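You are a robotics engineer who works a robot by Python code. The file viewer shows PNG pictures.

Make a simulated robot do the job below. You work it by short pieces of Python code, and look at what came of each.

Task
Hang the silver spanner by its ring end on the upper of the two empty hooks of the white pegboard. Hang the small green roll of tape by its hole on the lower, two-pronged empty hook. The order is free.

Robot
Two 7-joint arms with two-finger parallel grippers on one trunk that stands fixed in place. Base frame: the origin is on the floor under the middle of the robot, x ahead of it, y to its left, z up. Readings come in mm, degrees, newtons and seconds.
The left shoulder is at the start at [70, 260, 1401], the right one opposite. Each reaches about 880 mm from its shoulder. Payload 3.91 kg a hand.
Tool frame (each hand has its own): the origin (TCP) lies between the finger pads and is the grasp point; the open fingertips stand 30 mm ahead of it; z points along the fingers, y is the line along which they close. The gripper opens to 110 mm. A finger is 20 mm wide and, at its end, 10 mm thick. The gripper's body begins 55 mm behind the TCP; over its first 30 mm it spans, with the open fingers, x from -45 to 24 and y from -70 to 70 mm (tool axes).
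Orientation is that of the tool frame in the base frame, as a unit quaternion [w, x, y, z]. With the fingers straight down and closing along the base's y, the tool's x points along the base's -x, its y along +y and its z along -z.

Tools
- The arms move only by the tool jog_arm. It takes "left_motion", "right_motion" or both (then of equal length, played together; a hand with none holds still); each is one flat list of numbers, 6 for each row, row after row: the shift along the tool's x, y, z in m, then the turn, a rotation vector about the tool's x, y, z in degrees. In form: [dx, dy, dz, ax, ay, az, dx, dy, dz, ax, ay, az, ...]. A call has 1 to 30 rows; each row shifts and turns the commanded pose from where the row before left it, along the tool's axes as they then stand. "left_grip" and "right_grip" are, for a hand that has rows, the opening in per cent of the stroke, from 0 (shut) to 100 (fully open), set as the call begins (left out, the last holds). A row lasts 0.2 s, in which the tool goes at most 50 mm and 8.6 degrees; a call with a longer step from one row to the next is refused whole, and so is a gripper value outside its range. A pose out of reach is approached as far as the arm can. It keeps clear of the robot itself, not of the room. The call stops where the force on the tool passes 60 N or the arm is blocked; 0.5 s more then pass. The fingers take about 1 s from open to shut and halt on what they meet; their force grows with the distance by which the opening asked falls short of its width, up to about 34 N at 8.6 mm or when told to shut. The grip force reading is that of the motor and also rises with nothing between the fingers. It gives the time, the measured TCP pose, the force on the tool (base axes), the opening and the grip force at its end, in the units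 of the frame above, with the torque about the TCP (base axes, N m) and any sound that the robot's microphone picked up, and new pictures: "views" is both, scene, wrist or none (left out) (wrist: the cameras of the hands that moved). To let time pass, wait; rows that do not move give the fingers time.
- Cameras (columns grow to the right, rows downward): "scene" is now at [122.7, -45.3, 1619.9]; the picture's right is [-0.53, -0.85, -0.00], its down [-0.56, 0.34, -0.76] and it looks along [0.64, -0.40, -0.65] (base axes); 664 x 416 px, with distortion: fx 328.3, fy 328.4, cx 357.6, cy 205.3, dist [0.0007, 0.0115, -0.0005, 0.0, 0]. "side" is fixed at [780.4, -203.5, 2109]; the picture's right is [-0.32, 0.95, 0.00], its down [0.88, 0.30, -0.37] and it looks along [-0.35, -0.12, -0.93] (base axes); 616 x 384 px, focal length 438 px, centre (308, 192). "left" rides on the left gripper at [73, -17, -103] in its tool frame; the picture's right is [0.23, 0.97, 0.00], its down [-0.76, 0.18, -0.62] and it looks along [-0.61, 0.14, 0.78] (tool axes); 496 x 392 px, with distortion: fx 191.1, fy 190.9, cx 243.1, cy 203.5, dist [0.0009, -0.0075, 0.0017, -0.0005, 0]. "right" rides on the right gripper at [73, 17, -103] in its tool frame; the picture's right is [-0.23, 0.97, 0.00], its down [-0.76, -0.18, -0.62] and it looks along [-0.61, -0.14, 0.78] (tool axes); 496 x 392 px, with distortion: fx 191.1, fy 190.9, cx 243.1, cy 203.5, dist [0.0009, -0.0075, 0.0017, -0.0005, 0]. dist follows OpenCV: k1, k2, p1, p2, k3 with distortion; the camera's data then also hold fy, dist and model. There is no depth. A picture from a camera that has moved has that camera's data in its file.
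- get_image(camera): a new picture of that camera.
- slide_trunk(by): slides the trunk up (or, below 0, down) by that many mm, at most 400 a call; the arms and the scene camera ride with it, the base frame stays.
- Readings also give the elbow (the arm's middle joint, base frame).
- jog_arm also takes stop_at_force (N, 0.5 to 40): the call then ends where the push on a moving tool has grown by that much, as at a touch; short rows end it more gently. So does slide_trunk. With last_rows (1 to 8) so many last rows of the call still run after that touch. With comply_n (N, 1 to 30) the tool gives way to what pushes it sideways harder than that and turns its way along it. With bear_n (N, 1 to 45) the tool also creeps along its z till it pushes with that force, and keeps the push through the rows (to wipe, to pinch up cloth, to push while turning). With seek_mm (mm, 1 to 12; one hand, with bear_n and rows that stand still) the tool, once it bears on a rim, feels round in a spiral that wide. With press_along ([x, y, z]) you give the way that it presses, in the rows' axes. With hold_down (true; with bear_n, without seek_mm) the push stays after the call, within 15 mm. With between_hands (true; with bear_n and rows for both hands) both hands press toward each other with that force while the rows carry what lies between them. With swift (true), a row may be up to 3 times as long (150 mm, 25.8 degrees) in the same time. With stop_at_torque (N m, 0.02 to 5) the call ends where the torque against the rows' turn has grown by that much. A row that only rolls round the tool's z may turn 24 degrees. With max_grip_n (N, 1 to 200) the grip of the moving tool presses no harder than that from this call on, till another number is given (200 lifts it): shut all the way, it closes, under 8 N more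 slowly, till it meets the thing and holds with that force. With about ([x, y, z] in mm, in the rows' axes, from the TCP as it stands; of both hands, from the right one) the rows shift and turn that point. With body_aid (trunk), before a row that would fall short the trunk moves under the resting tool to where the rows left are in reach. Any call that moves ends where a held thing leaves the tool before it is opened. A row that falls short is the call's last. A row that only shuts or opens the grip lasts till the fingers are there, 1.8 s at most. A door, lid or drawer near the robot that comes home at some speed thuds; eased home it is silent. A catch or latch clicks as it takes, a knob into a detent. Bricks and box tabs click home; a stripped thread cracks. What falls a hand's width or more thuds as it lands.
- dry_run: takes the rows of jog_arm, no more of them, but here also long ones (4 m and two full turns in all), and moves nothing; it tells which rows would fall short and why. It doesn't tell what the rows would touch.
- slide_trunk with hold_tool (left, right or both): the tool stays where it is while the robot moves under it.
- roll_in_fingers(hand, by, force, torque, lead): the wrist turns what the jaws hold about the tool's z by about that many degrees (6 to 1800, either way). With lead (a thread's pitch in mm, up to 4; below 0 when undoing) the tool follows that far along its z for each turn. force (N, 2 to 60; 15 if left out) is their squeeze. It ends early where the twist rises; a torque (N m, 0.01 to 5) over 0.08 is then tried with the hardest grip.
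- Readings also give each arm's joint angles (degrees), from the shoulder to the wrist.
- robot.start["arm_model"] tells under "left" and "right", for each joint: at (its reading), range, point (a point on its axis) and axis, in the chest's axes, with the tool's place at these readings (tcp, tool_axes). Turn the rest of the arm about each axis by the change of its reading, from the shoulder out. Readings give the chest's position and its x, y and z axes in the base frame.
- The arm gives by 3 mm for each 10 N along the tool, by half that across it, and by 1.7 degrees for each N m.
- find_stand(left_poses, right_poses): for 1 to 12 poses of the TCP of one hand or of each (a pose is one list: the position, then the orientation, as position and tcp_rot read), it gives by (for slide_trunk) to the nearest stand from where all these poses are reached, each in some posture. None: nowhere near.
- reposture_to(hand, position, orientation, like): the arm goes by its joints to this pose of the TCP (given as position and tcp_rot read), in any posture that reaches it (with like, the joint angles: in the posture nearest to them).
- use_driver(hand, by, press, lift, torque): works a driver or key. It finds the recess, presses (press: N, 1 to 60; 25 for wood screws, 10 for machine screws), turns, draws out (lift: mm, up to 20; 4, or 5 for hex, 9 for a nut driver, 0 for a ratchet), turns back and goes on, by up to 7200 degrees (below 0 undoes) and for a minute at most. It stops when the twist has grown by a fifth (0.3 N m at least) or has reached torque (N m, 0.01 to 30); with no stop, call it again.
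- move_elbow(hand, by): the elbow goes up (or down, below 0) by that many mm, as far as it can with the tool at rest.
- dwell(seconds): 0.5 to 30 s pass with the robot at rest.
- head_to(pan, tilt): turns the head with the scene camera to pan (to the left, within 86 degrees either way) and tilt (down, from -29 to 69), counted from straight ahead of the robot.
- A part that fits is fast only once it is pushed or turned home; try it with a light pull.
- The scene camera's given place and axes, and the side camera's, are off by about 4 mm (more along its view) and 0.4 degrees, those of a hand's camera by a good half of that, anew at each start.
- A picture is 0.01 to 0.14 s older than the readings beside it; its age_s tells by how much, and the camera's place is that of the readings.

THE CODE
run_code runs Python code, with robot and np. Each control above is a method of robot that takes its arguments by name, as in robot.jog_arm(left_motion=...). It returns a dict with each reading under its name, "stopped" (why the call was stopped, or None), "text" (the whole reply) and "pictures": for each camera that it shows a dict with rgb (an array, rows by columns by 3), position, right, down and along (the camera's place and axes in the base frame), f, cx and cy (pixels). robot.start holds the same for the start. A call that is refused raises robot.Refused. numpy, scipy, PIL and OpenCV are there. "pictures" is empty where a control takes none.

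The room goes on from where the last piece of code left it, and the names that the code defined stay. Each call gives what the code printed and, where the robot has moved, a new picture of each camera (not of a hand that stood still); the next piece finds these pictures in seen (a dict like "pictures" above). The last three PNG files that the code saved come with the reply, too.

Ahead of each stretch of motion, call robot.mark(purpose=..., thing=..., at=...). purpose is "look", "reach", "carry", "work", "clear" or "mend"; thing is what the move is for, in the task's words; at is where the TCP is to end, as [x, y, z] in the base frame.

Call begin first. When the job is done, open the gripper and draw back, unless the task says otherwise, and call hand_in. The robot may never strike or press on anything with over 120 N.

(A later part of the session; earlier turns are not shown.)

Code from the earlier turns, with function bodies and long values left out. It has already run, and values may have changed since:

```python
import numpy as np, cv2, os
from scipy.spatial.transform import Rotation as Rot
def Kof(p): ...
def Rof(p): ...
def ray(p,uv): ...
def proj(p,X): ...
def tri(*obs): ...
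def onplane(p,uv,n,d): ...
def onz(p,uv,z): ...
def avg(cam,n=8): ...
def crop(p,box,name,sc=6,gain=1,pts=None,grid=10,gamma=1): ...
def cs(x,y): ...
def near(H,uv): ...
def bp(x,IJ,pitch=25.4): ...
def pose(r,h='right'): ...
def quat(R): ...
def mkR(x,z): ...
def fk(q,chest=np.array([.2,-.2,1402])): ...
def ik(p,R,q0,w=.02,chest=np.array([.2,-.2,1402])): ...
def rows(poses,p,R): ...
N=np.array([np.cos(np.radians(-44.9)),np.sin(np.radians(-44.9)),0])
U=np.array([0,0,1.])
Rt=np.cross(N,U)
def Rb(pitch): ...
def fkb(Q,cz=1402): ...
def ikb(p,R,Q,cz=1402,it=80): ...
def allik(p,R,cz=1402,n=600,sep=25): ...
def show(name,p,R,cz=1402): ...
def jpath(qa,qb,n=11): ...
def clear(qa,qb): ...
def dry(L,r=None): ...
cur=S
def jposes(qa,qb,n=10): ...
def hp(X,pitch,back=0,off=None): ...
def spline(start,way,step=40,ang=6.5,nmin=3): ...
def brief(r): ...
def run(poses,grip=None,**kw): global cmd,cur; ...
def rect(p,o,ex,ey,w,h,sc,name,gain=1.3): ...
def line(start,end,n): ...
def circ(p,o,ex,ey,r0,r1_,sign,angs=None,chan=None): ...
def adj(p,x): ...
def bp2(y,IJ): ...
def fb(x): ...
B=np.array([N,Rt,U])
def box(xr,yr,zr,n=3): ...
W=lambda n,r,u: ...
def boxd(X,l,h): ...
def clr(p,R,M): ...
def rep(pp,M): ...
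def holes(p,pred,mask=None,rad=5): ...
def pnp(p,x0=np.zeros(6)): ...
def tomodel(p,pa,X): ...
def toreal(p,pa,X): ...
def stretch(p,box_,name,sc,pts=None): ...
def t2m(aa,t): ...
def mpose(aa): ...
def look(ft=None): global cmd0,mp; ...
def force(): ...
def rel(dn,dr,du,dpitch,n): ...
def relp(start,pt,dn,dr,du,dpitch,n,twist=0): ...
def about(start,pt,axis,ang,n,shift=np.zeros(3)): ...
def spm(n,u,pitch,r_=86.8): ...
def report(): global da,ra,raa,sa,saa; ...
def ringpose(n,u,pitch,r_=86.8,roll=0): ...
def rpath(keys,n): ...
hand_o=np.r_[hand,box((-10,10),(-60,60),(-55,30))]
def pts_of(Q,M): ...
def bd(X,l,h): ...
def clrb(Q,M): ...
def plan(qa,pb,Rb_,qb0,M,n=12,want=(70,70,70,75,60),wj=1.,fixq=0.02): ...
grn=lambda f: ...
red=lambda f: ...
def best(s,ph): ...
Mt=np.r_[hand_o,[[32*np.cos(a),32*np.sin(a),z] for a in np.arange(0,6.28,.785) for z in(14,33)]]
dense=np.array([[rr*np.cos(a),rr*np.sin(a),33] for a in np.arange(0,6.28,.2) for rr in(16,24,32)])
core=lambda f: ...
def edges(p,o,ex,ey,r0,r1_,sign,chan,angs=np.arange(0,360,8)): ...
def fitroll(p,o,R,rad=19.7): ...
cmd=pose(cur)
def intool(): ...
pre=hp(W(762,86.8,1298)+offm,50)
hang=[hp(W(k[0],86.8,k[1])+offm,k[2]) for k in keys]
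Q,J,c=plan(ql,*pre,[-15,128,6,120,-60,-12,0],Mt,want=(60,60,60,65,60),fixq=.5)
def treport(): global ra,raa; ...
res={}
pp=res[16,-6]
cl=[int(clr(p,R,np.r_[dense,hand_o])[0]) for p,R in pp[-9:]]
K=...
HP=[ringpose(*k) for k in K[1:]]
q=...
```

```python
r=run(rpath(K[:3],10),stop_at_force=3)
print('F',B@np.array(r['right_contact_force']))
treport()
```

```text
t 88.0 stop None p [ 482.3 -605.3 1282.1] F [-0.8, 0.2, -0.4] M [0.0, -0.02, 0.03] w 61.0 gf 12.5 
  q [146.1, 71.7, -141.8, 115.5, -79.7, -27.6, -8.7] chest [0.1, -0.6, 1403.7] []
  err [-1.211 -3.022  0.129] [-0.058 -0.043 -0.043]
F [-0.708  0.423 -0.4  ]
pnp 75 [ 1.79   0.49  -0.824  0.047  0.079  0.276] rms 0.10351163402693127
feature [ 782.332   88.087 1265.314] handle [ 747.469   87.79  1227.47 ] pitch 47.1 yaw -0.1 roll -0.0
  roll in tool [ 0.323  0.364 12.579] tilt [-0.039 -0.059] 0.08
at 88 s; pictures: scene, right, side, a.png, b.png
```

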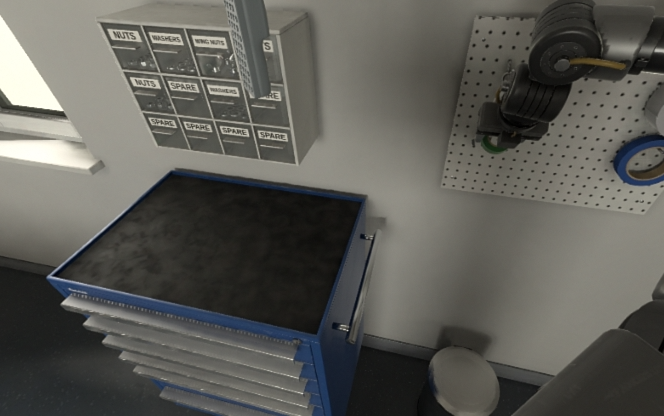

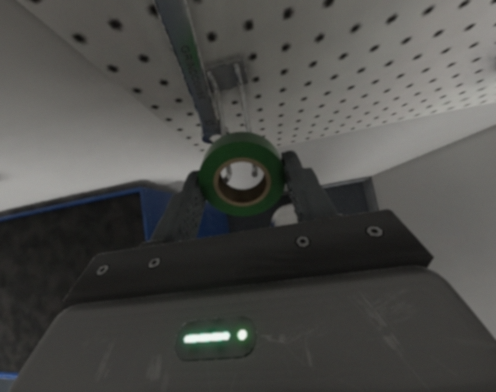

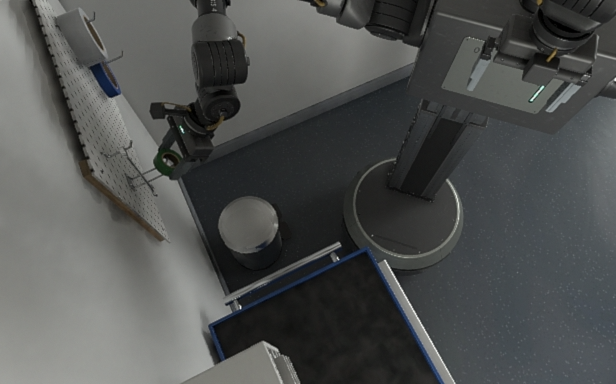

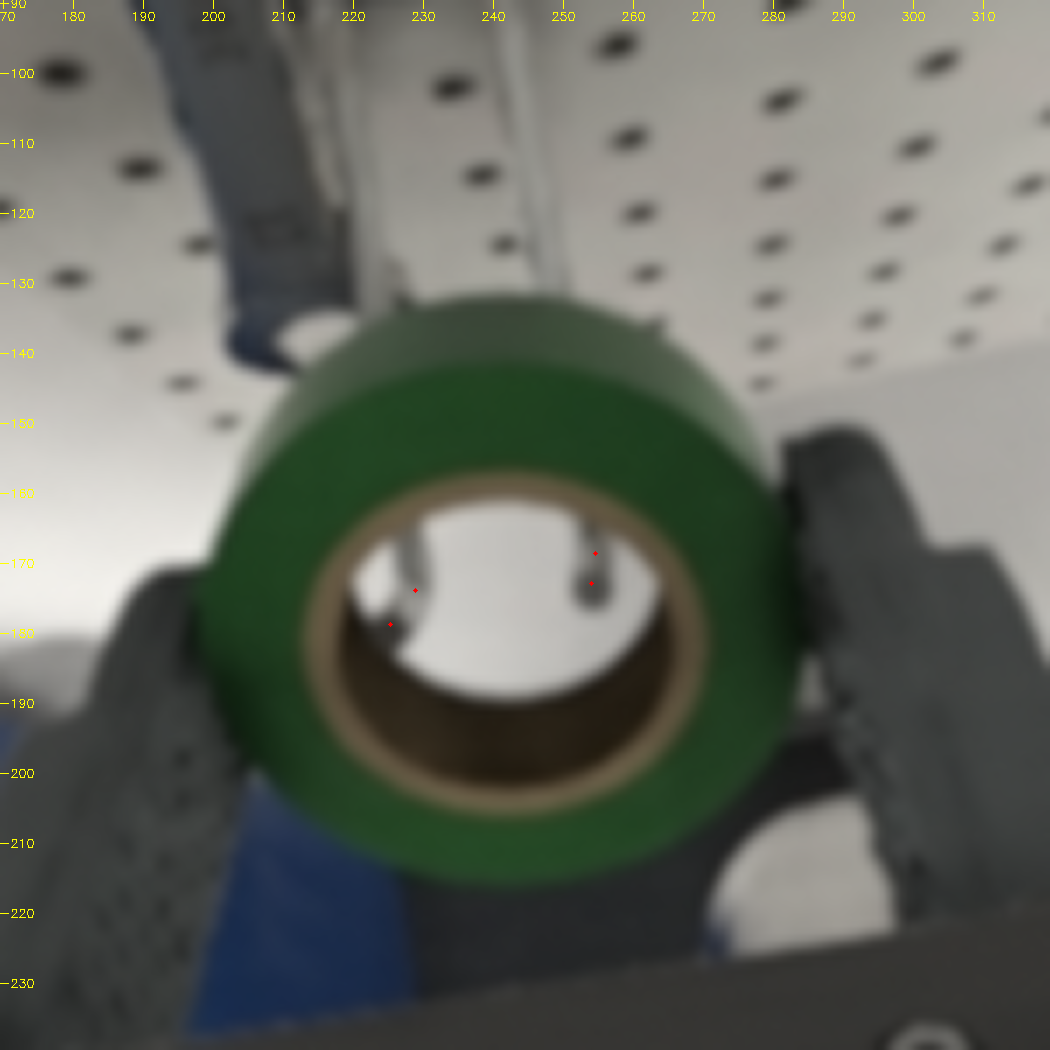

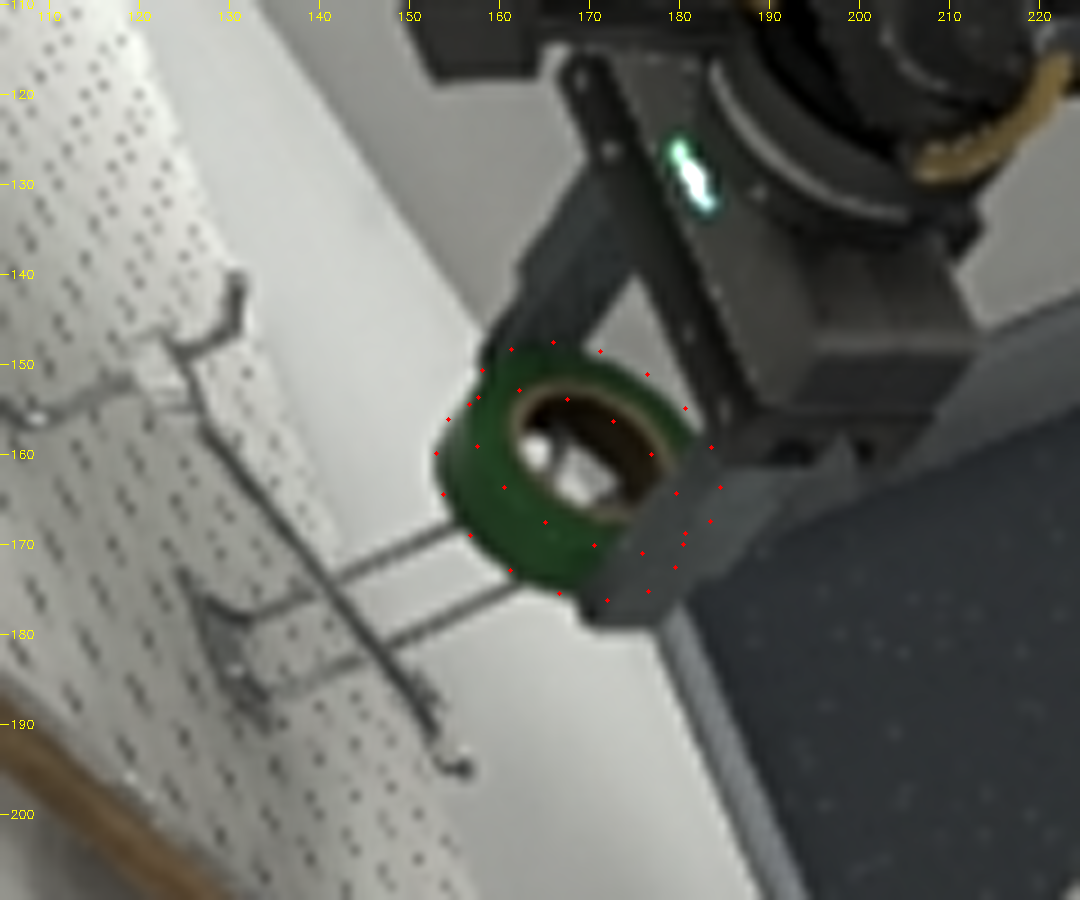

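```python
K2=[(782.3,1265.3,47.1,88.1,0),(786.3,1259.1,44,86.6,0),(792,1253.3,35,86.6,0),(796.5,1251,23,86.6,0),(804,1249.7,16,86.6,0)]
pp=rpath(K2,15);d=dry(pp)['text'];print(d)
if d.startswith('every'):
    r=run(pp,stop_at_force=4)
    print('F',B@np.array(r['right_contact_force']))
    treport()
```

```text
every row is in reach
t 91.5 stop None p [ 495.5 -613.6 1256.7] F [-1.2, -1.6, -1.1] M [0.0, 0.02, 0.0] w 61.0 gf 12.6 
  q [121.6, 75.0, -133.6, 122.4, -73.8, -74.0, -1.1] chest [-0.9, -0.3, 1403.5] []
  err [-0.196 -1.413  0.476] [ 0.101 -0.026 -0.084]
F [ 0.279  1.98  -1.1  ]
pnp 67 [ 2.059  0.557 -0.631  0.091 -0.101  0.239] rms 0.08641649871241806
feature [ 803.167   86.329 1249.585] handle [ 792.726   86.056 1199.196] pitch 16.2 yaw 0.1 roll 0.1
  roll in tool [ 0.233  0.346 12.732] tilt [-0.399 -0.628] 0.31
at 92 s; pictures: scene, right, side, a.png, b.png
```

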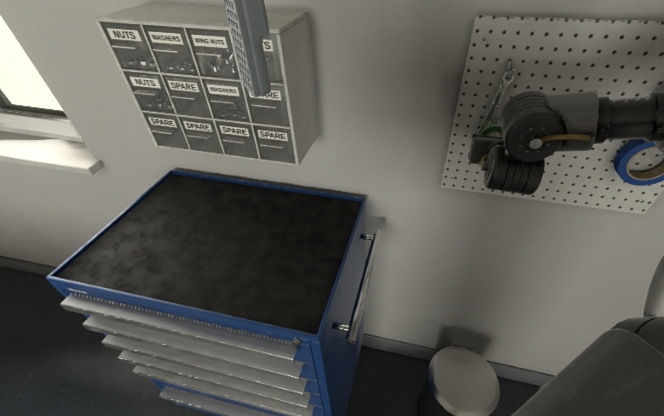

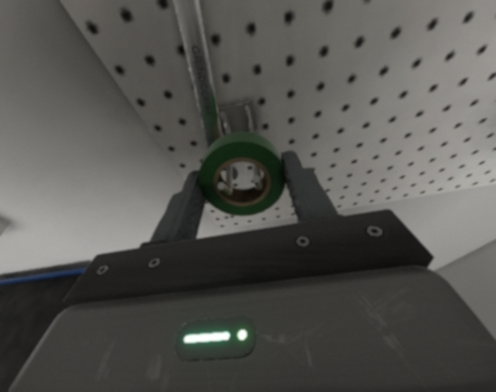

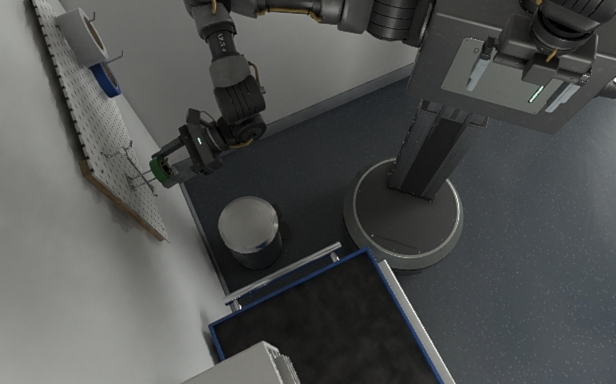

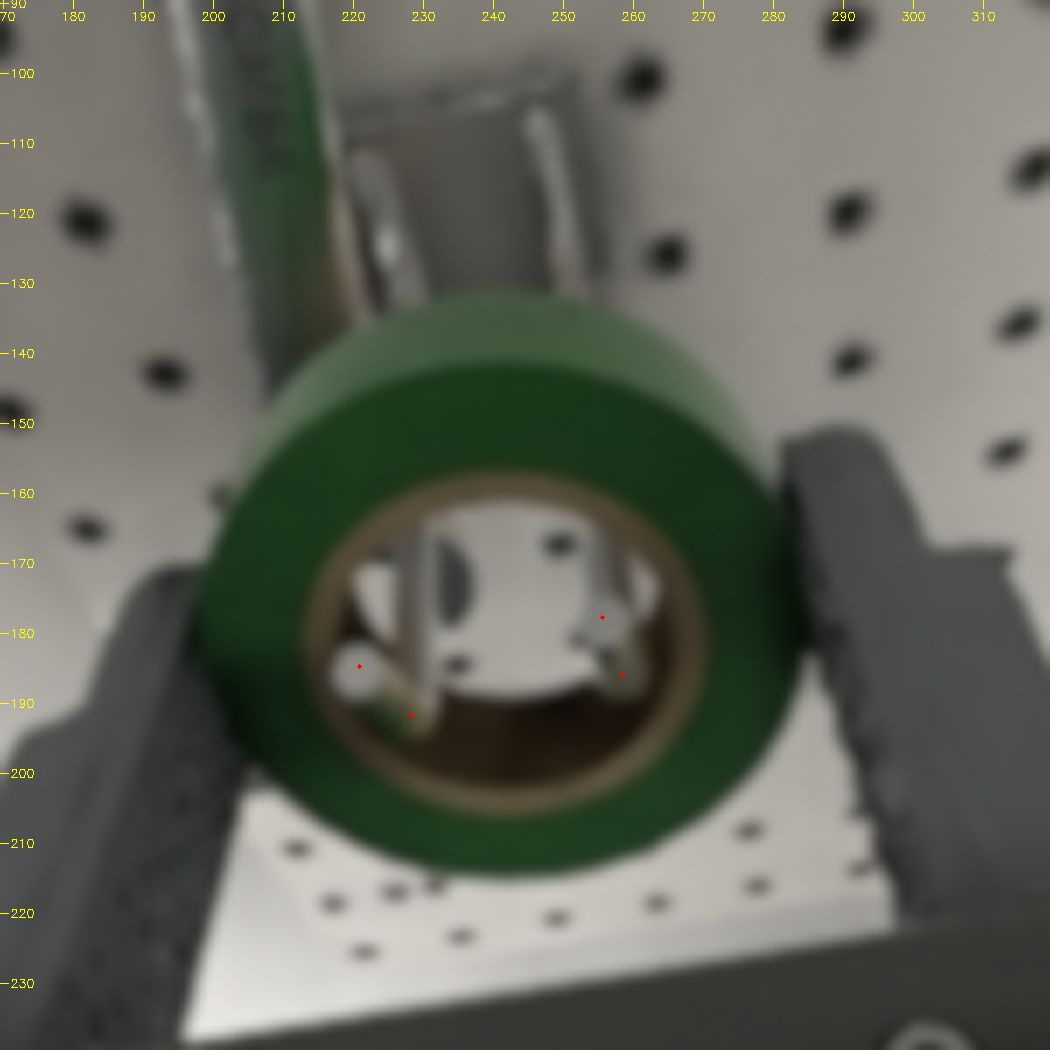

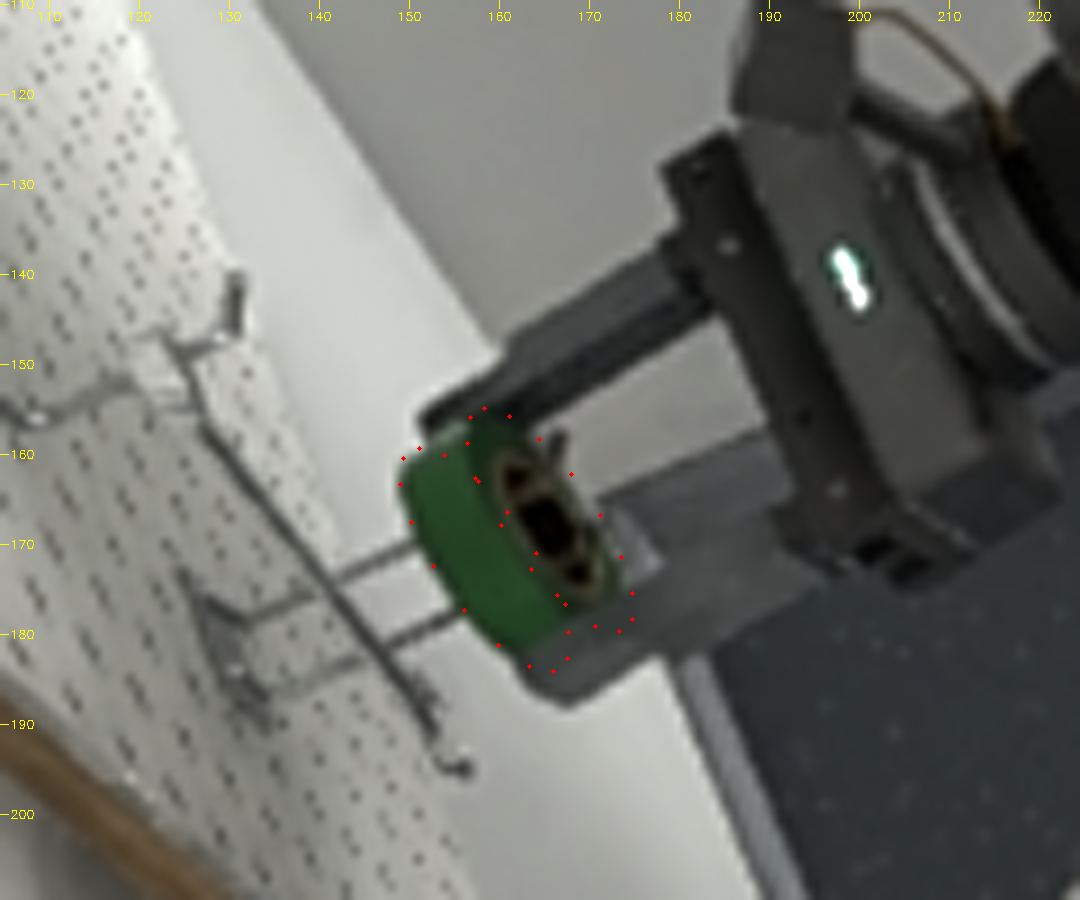

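```python
K3=[(803.2,1249.6,16.2,86.3,0),(814,1247,10,86.8,0),(817,1241.5,8,86.8,0)]
pp=rpath(K3,9)
back=[(pp[-1][0]-N*45+U*6,Rb(5)*Rb(0).inv()*pp[-1][1]),(pp[-1][0]-N*100+U*25,Rb(22)*Rb(0).inv()*pp[-1][1])]
d=dry(pp+back)['text'];print(d)
if d.startswith('every'):
    r=run(pp,stop_at_force=3.5)
    print('F',B@np.array(r['right_contact_force']))
    treport()
```

```text
right hand would fall short: row 11 (row 11: the arm can't take that pose from this posture; short by 55.0 mm and 16.0 degrees; another posture of the arm reaches the last pose; with body_aid the robot looks for a place from which the rows are in reach)
at 92 s; pictures: scene, side
```

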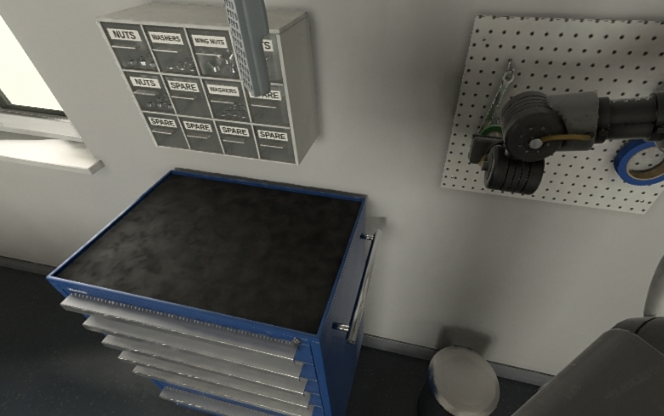

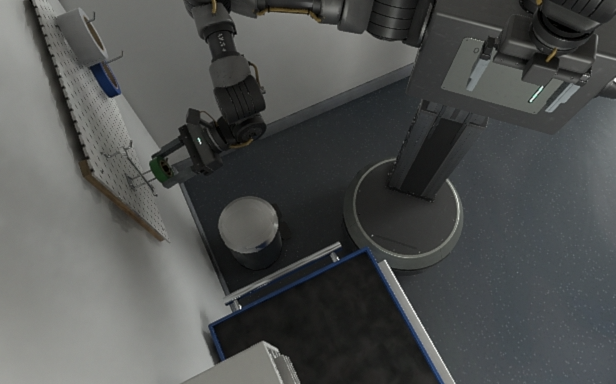

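```python
r=run(pp,stop_at_force=3.5)
print('F',B@np.array(r['right_contact_force']))
treport()
rets={}
for key,(dn,dr,du,dp,dy) in {'a':(-110,0,15,0,0),'b':(-110,0,0,25,0),'c':(-110,0,20,35,0),'d':(-110,0,0,20,15),'e':(-120,10,0,30,15),'f':(-110,0,-20,20,0)}.items():
    e_=(cmd[0]+W(dn,dr,du),Rot.from_euler('z',dy,degrees=True)*Rb(dp)*Rb(0).inv()*cmd[1]);rets[key]=spline(cmd,[e_],step=16,ang=4)
    print(key,dry(rets[key])['text'][:160])
```

```text
t 93.2 stop None p [ 499.1 -617.4 1254.7] F [-0.4, 0.1, -0.3] M [0.01, -0.01, 0.0] w 61.0 gf 12.8 
  q [128.9, 74.2, -146.7, 121.7, -57.6, -78.2, -11.3] chest [0.7, 0.6, 1403.1] []
  err [-5.599  4.487  9.633] [ 3.627  3.532 -0.367]
F [-0.354  0.212 -0.3  ]
pnp 64 [ 3.211  0.899 -0.728  0.032  0.071  0.296] rms 0.08486314829903092
feature [ 808.496   85.275 1249.65 ] handle [ 801.003   84.966 1198.747] pitch 12.8 yaw 0.3 roll 0.1
  roll in tool [ 0.152  0.35  12.837] tilt [-0.631 -0.549] 0.59
a every row is in reach
b right hand would fall short: row 3, 4, 5, 6 (row 3: the arm can't take that pose from this posture; short by 5.0 mm and 1.0 degrees; another posture of the arm 
c right hand would fall short: row 3, 5, 7, 9 (row 3: the arm can't take that pose from this posture; short by 9.0 mm and 3.0 degrees; another posture of the arm 
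d right hand would fall short: row 3, 6 (row 3: joint 3, 5 at its end (1 is at the shoulder); short by 6.0 mm and 2.0 degrees; another posture of the arm reaches 
e right hand would fall short: row 3, 4 (row 3: joint 3, 5 at its end (1 is at the shoulder); short by 11.0 mm and 4.0 degrees; another posture of the arm reaches
f every row is in reach
at 93 s; pictures: scene, right, side, a.png, b.png
```

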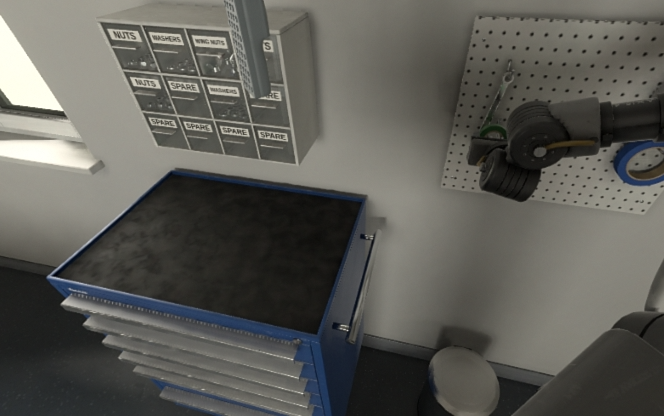

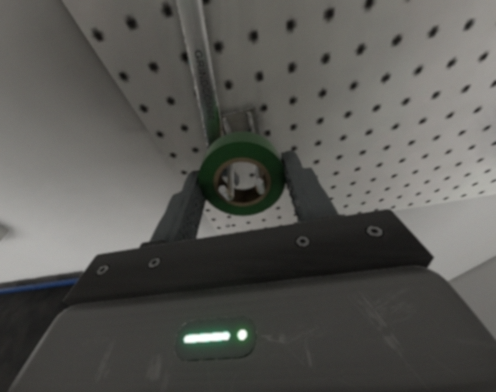

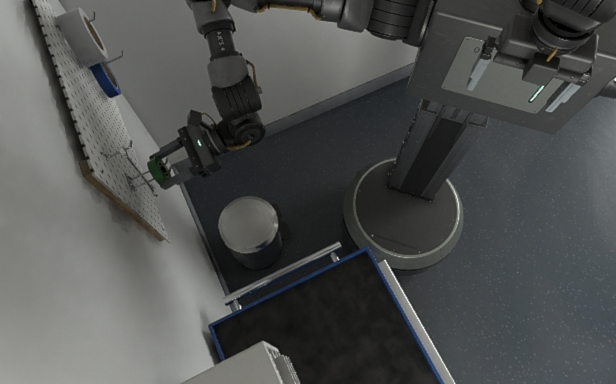

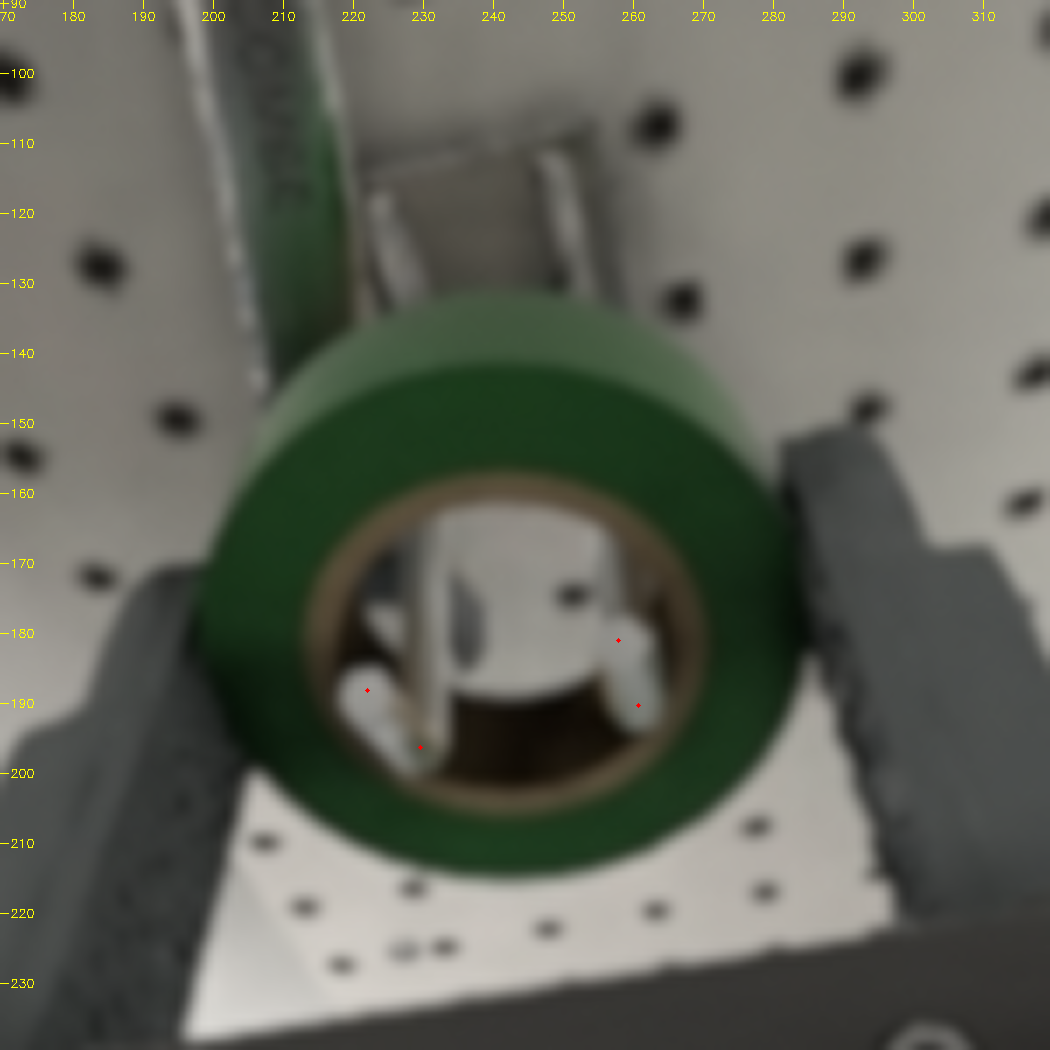

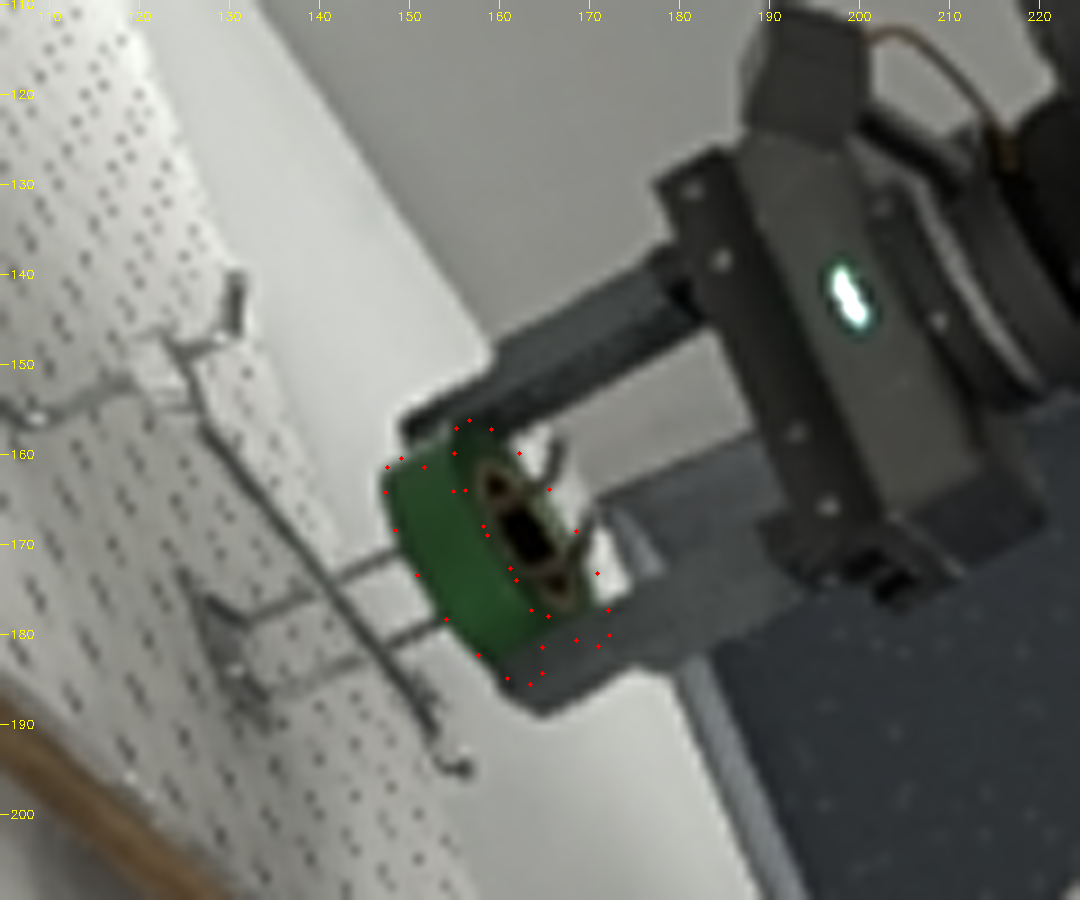

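```python
print(cur['text'][-500:])
m=pose(cur)
for dn,dr,du in [(0,1.3,-5),(2,1.3,-5),(5,1.3,-5)]:
    L_=line(m,(m[0]+W(dn,dr,du),m[1]),3);print(dry(L_)['text'][:200],'|',dry(L_+spline(L_[-1],[(L_[-1][0]+W(-110,0,15),m[1])],step=16))['text'][:200])
```

```text
les: [128.9, 74.2, -146.7, 121.7, -57.6, -78.2, -11.3]
right_elbow: [176.9, -619.2, 1457.8]
right hand out of reach, approached as far as the arm can: row 4 (row 4: joint 3 at its end (1 is at the shoulder); short by 4.0 mm and 1.0 degrees)
right joints allow a turn about the tool's z of: [240.0, -190.0]
trunk travel left (down, up): [-913.0, 27.0]
chest position: [0.7, 0.6, 1403.1]
chest axes: [[1.0, -0.0001, -0.0005], [0.0001, 1.0, -0.0002], [0.0005, 0.0002, 1.0]]
head pan, tilt: [-31.8, 40.8]
every row is in reach | every row is in reach
every row is in reach | every row is in reach
right hand would fall short: row 3 (row 3: joint 3 at its end (1 is at the shoulder); short by 4.0 mm and 0.0 degrees; another posture of the arm reaches the last pose; with body_aid the robot looks f | right hand would fall short: row 3 (row 3: joint 3 at its end (1 is at the shoulder); short by 4.0 mm and 0.0 degrees; another posture of the arm reaches the last pose; with body_aid the robot looks f
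at 93 s; pictures: scene, side
```

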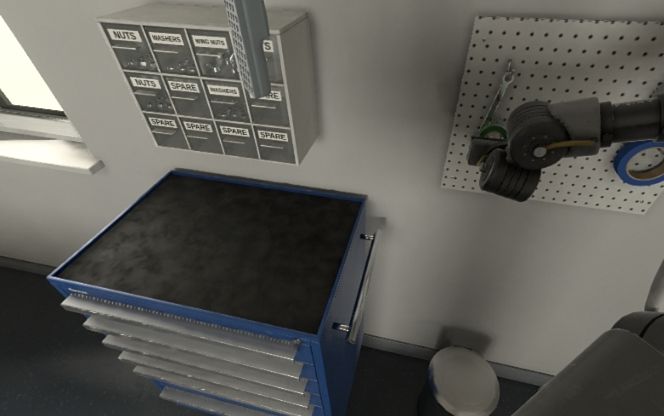

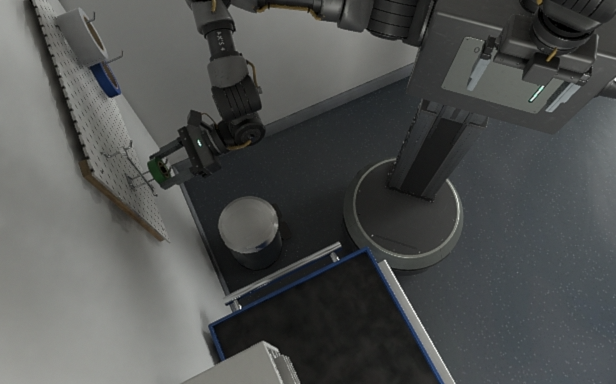

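```python
cmd=pose(cur)
r=run(line(cmd,(cmd[0]+W(0,1.3,-5.5),cmd[1]),3),stop_at_force=3)
look()
robot.mark(purpose='clear',thing='small green roll of tape',at=(cmd[0]+W(-130,0,20)).tolist())
r=run([cmd],grip=85)
for key,(dn,dr,du,dp) in {'a':(-110,0,15,0),'b':(-130,0,15,0),'c':(-140,0,-10,10),'f':(-130,0,-20,20)}.items():
    e_=(cmd[0]+W(dn,dr,du),Rb(dp)*Rb(0).inv()*cmd[1]);rets[key]=spline(cmd,[e_],step=16,ang=4)
    print(key,dry(rets[key])['text'][:160])
a=avg('right');crop(a,(170,90,320,240),'a.png',6,1.5)
```

```text
t 94.5 stop None p [ 498.  -615.7 1250.2] F [-0.8, 0.4, -0.5] M [-0.01, -0.01, 0.0] w 61.0 gf 12.3 
  q [127.9, 71.8, -147.8, 121.4, -61.9, -78.4, -4.1] chest [0.2, -1.0, 1402.9] []
  err [-0.182  2.621  1.   ] [-0.028 -0.066 -0.035]
pnp 64 [ 1.758  1.091 -0.254  0.04   0.133  0.367] rms 0.08714647823082146
feature [ 807.818   86.293 1244.965] handle [ 800.35    85.882 1194.051] pitch 12.8 yaw 0.4 roll -0.0
t 95.6 stop None p [ 498.1 -616.1 1249.9] F [-0.2, 0.3, 0.7] M [-0.04, 0.0, -0.02] w 93.0 gf 0.1 
  q [127.8, 71.8, -147.8, 121.3, -61.7, -78.7, -4.2] chest [0.2, -0.9, 1402.6] []
  err [-0.082  2.221  0.7  ] [-0.207 -0.262 -0.081]
a every row is in reach
b right hand would fall short: row 10, 11 (row 10: joint 4 at its end (1 is at the shoulder); short by 12.0 mm and 0.0 degrees; the last pose is in reach with the
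c right hand would fall short: row 2, 10, 11 (row 2: the arm can't take that pose from this posture; short by 7.0 mm and 0.0 degrees; the last pose is in reach wi
f right hand would fall short: row 2 (row 2: the arm can't take that pose from this posture; short by 5.0 mm and 1.0 degrees; another posture of the arm reaches t
at 96 s; pictures: scene, right, side, a.png
```

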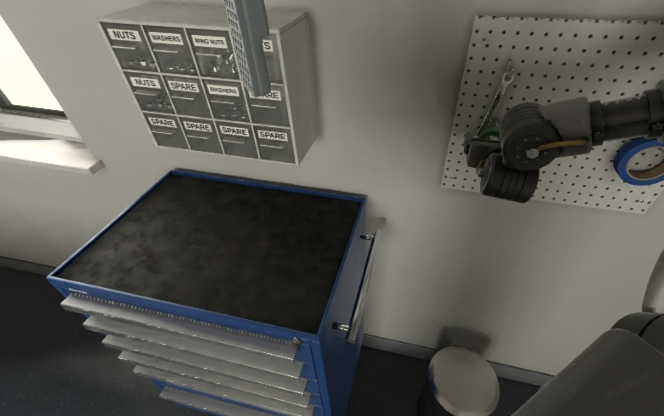

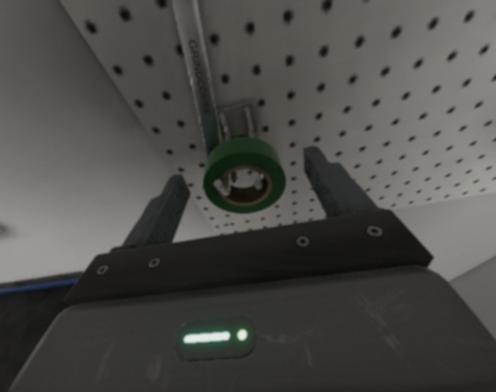

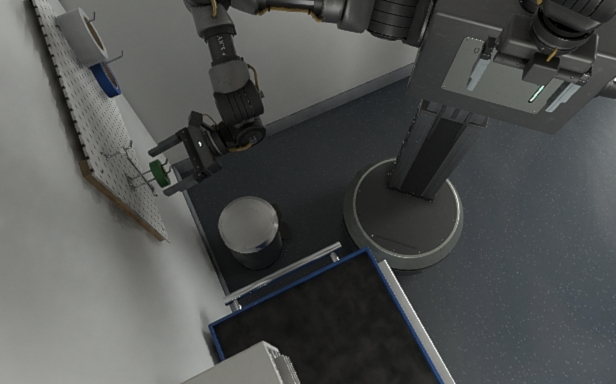

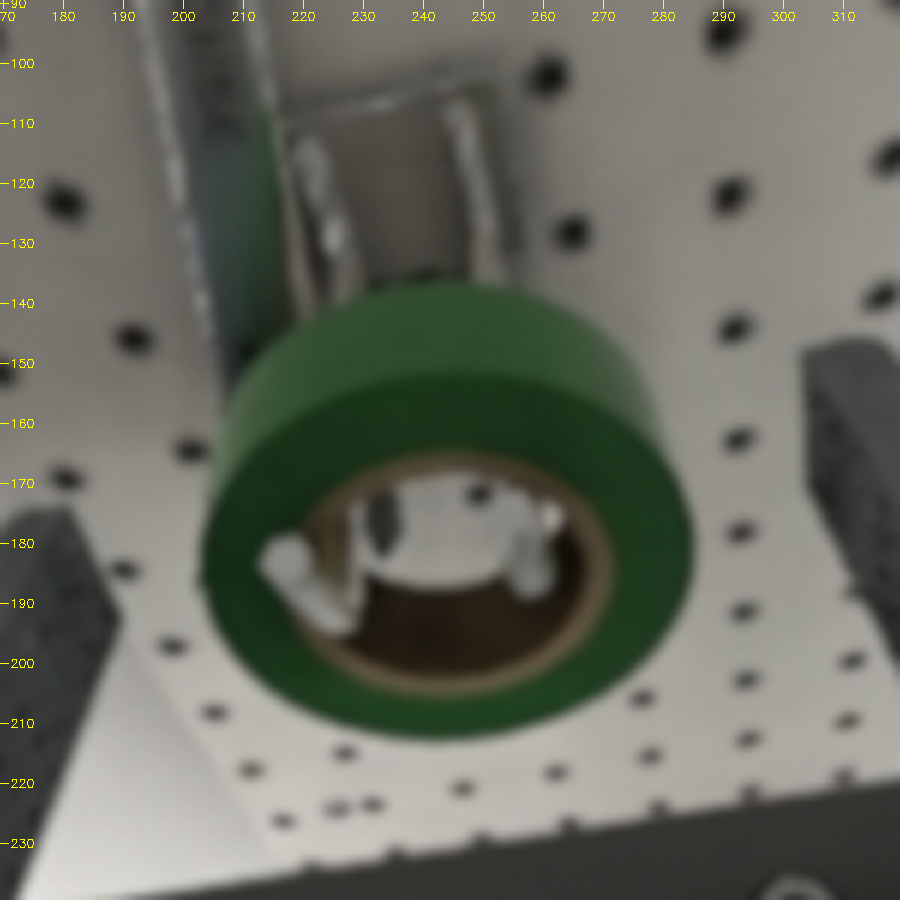

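```python
def off_(dn,dr,du,dp,dy=0): return (cmd[0]+W(dn,dr,du),Rot.from_euler('z',dy,degrees=True)*Rb(dp)*Rb(0).inv()*cmd[1])
opts=[[off_(-60,0,10,0),off_(-140,0,10,25)],[off_(-60,0,12,3),off_(-140,0,25,30)],[off_(-60,0,8,0),off_(-140,0,-20,12)],[off_(-60,0,8,0),off_(-140,15,-40,5)],[off_(-110,0,15,0)]]
for i,w in enumerate(opts):
    pp=spline(cmd,w,step=16,ang=4);d=dry(pp)['text'];print(i,d[:150])
    if d.startswith('every'):
        robot.mark(purpose='clear',thing='small green roll of tape',at=pp[-1][0].tolist())
        r=run(pp,grip=100);print([l for l in r['text'].split('\n') if 'reach' in l]);break
dA=avg('side');r=robot.dwell(seconds=2);dB=avg('side',16);a=avg('right',16);s=avg('scene',16)
print('change',np.abs(dA['f32']-dB['f32'])[130:205,95:180].mean(2).max())
stretch(dB,(90,110,220,215),'a.png',8);crop(a,(150,0,350,240),'b.png',4,1.5);crop(s,(430,0,664,230),'c.png',4,1.5,grid=20)
```

```text
0 right hand would fall short: row 10, 12 (row 10: joint 4 at its end (1 is at the shoulder); short by 6.0 mm and 2.0 degrees; the last pose is in reach
1 right hand would fall short: row 2, 11, 13 (row 2: the arm can't take that pose from this posture; short by 7.0 mm and 0.0 degrees; another posture of
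2 right hand would fall short: row 10, 11, 12 (row 10: joint 4 at its end (1 is at the shoulder); short by 6.0 mm and 1.0 degrees; the last pose is in r
3 right hand would fall short: row 11 (row 11: joint 4 at its end (1 is at the shoulder); short by 9.0 mm and 0.0 degrees; the last pose is in reach wit
4 every row is in reach
t 97.7 stop None p [ 420.9 -540.1 1264.1] F [-0.3, 0.5, 0.7] M [-0.03, -0.01, -0.01] w 110.1 gf 0.0 
  q [85.0, 89.7, -105.0, 143.6, -11.5, -98.0, -63.9] chest [0.2, -0.9, 1402.6] []
  err [ 0.635  0.575 -0.1  ] [ 0.006 -0.449  0.145]
[]
change 2.0833333
at 100 s; pictures: scene, right, side, a.png, b.png, c.png
```

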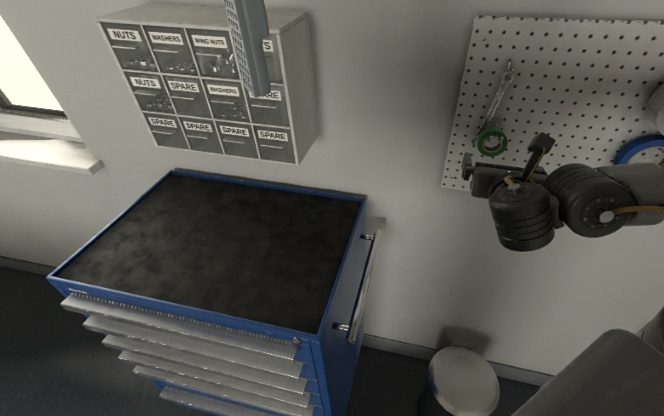

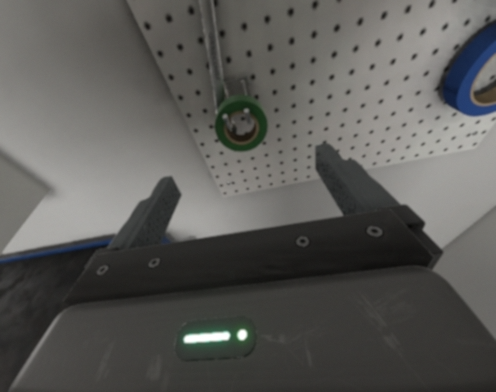

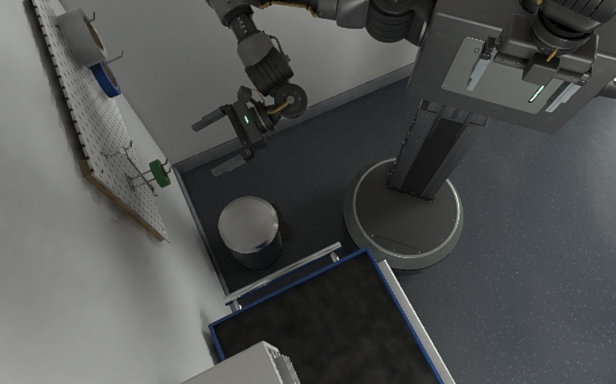

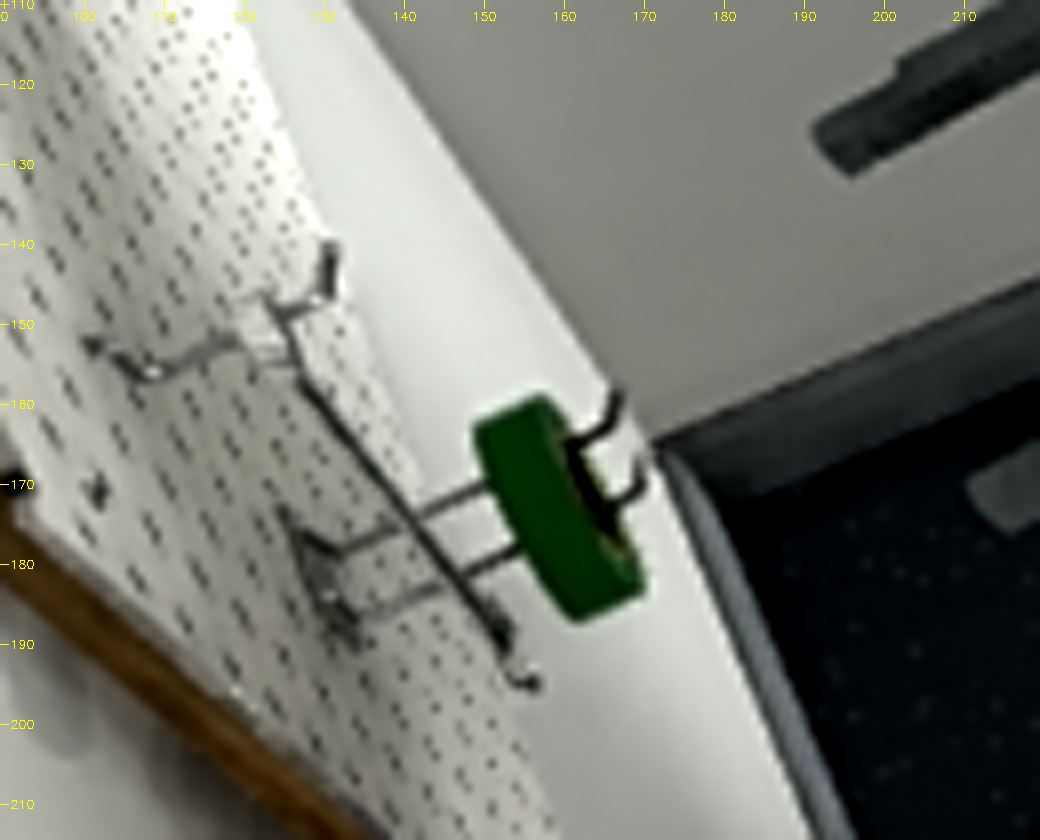

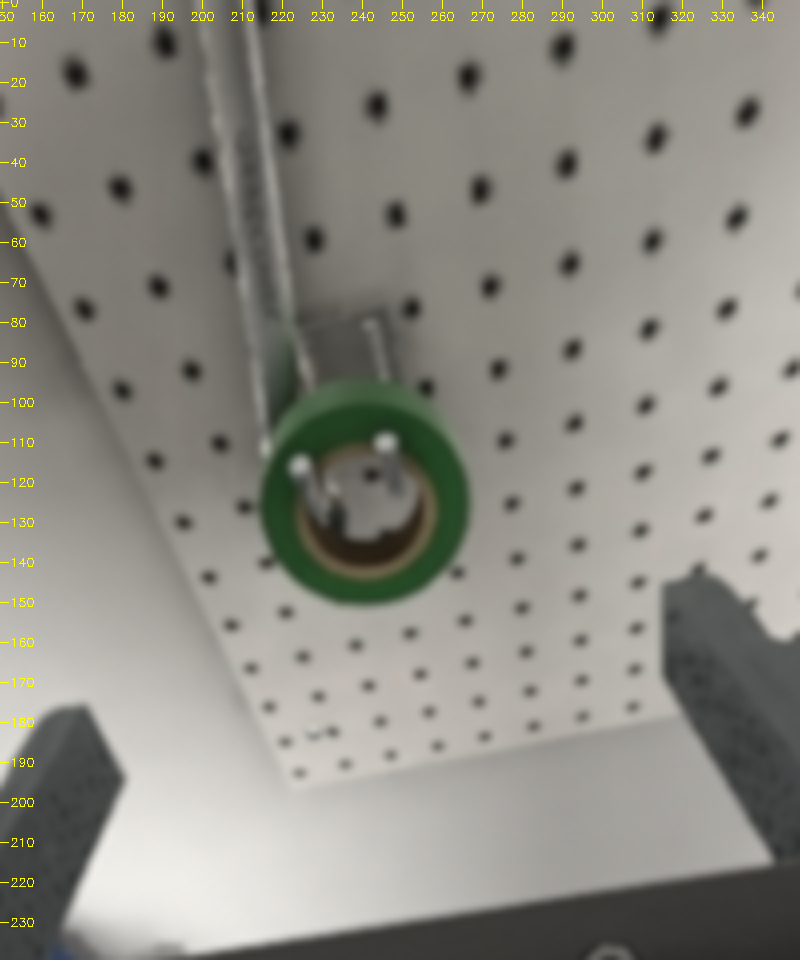

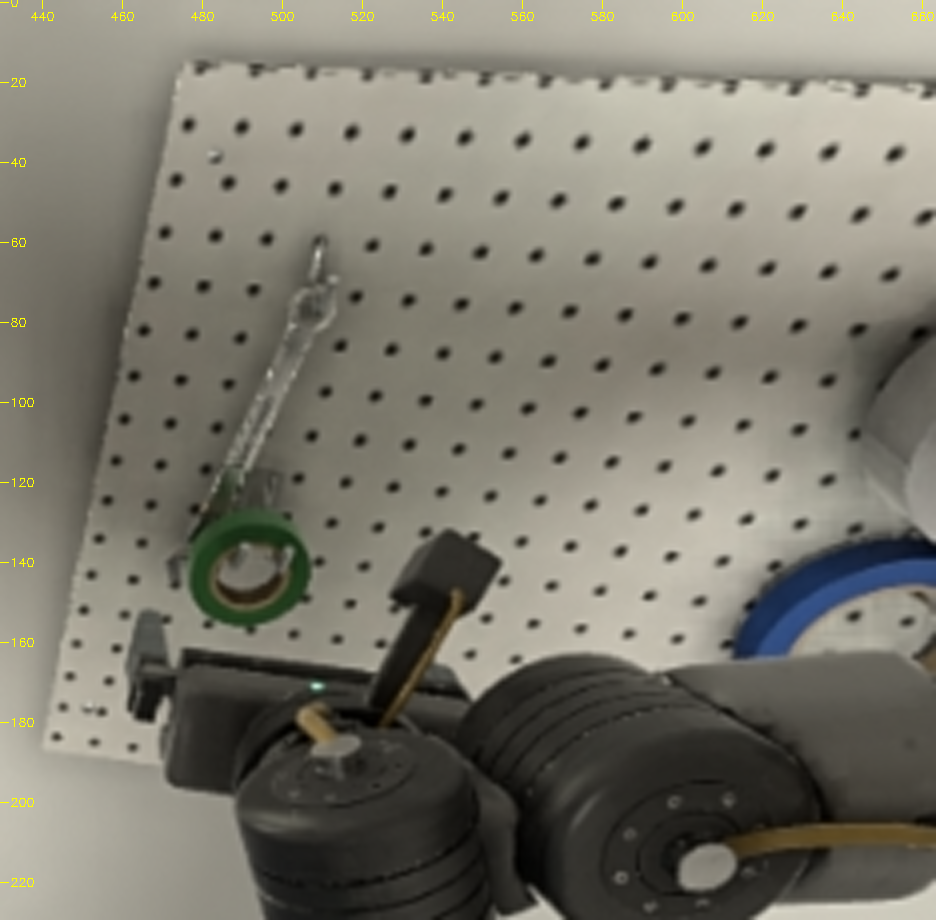

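Request:
hand_in()

```text
Handed in.
```

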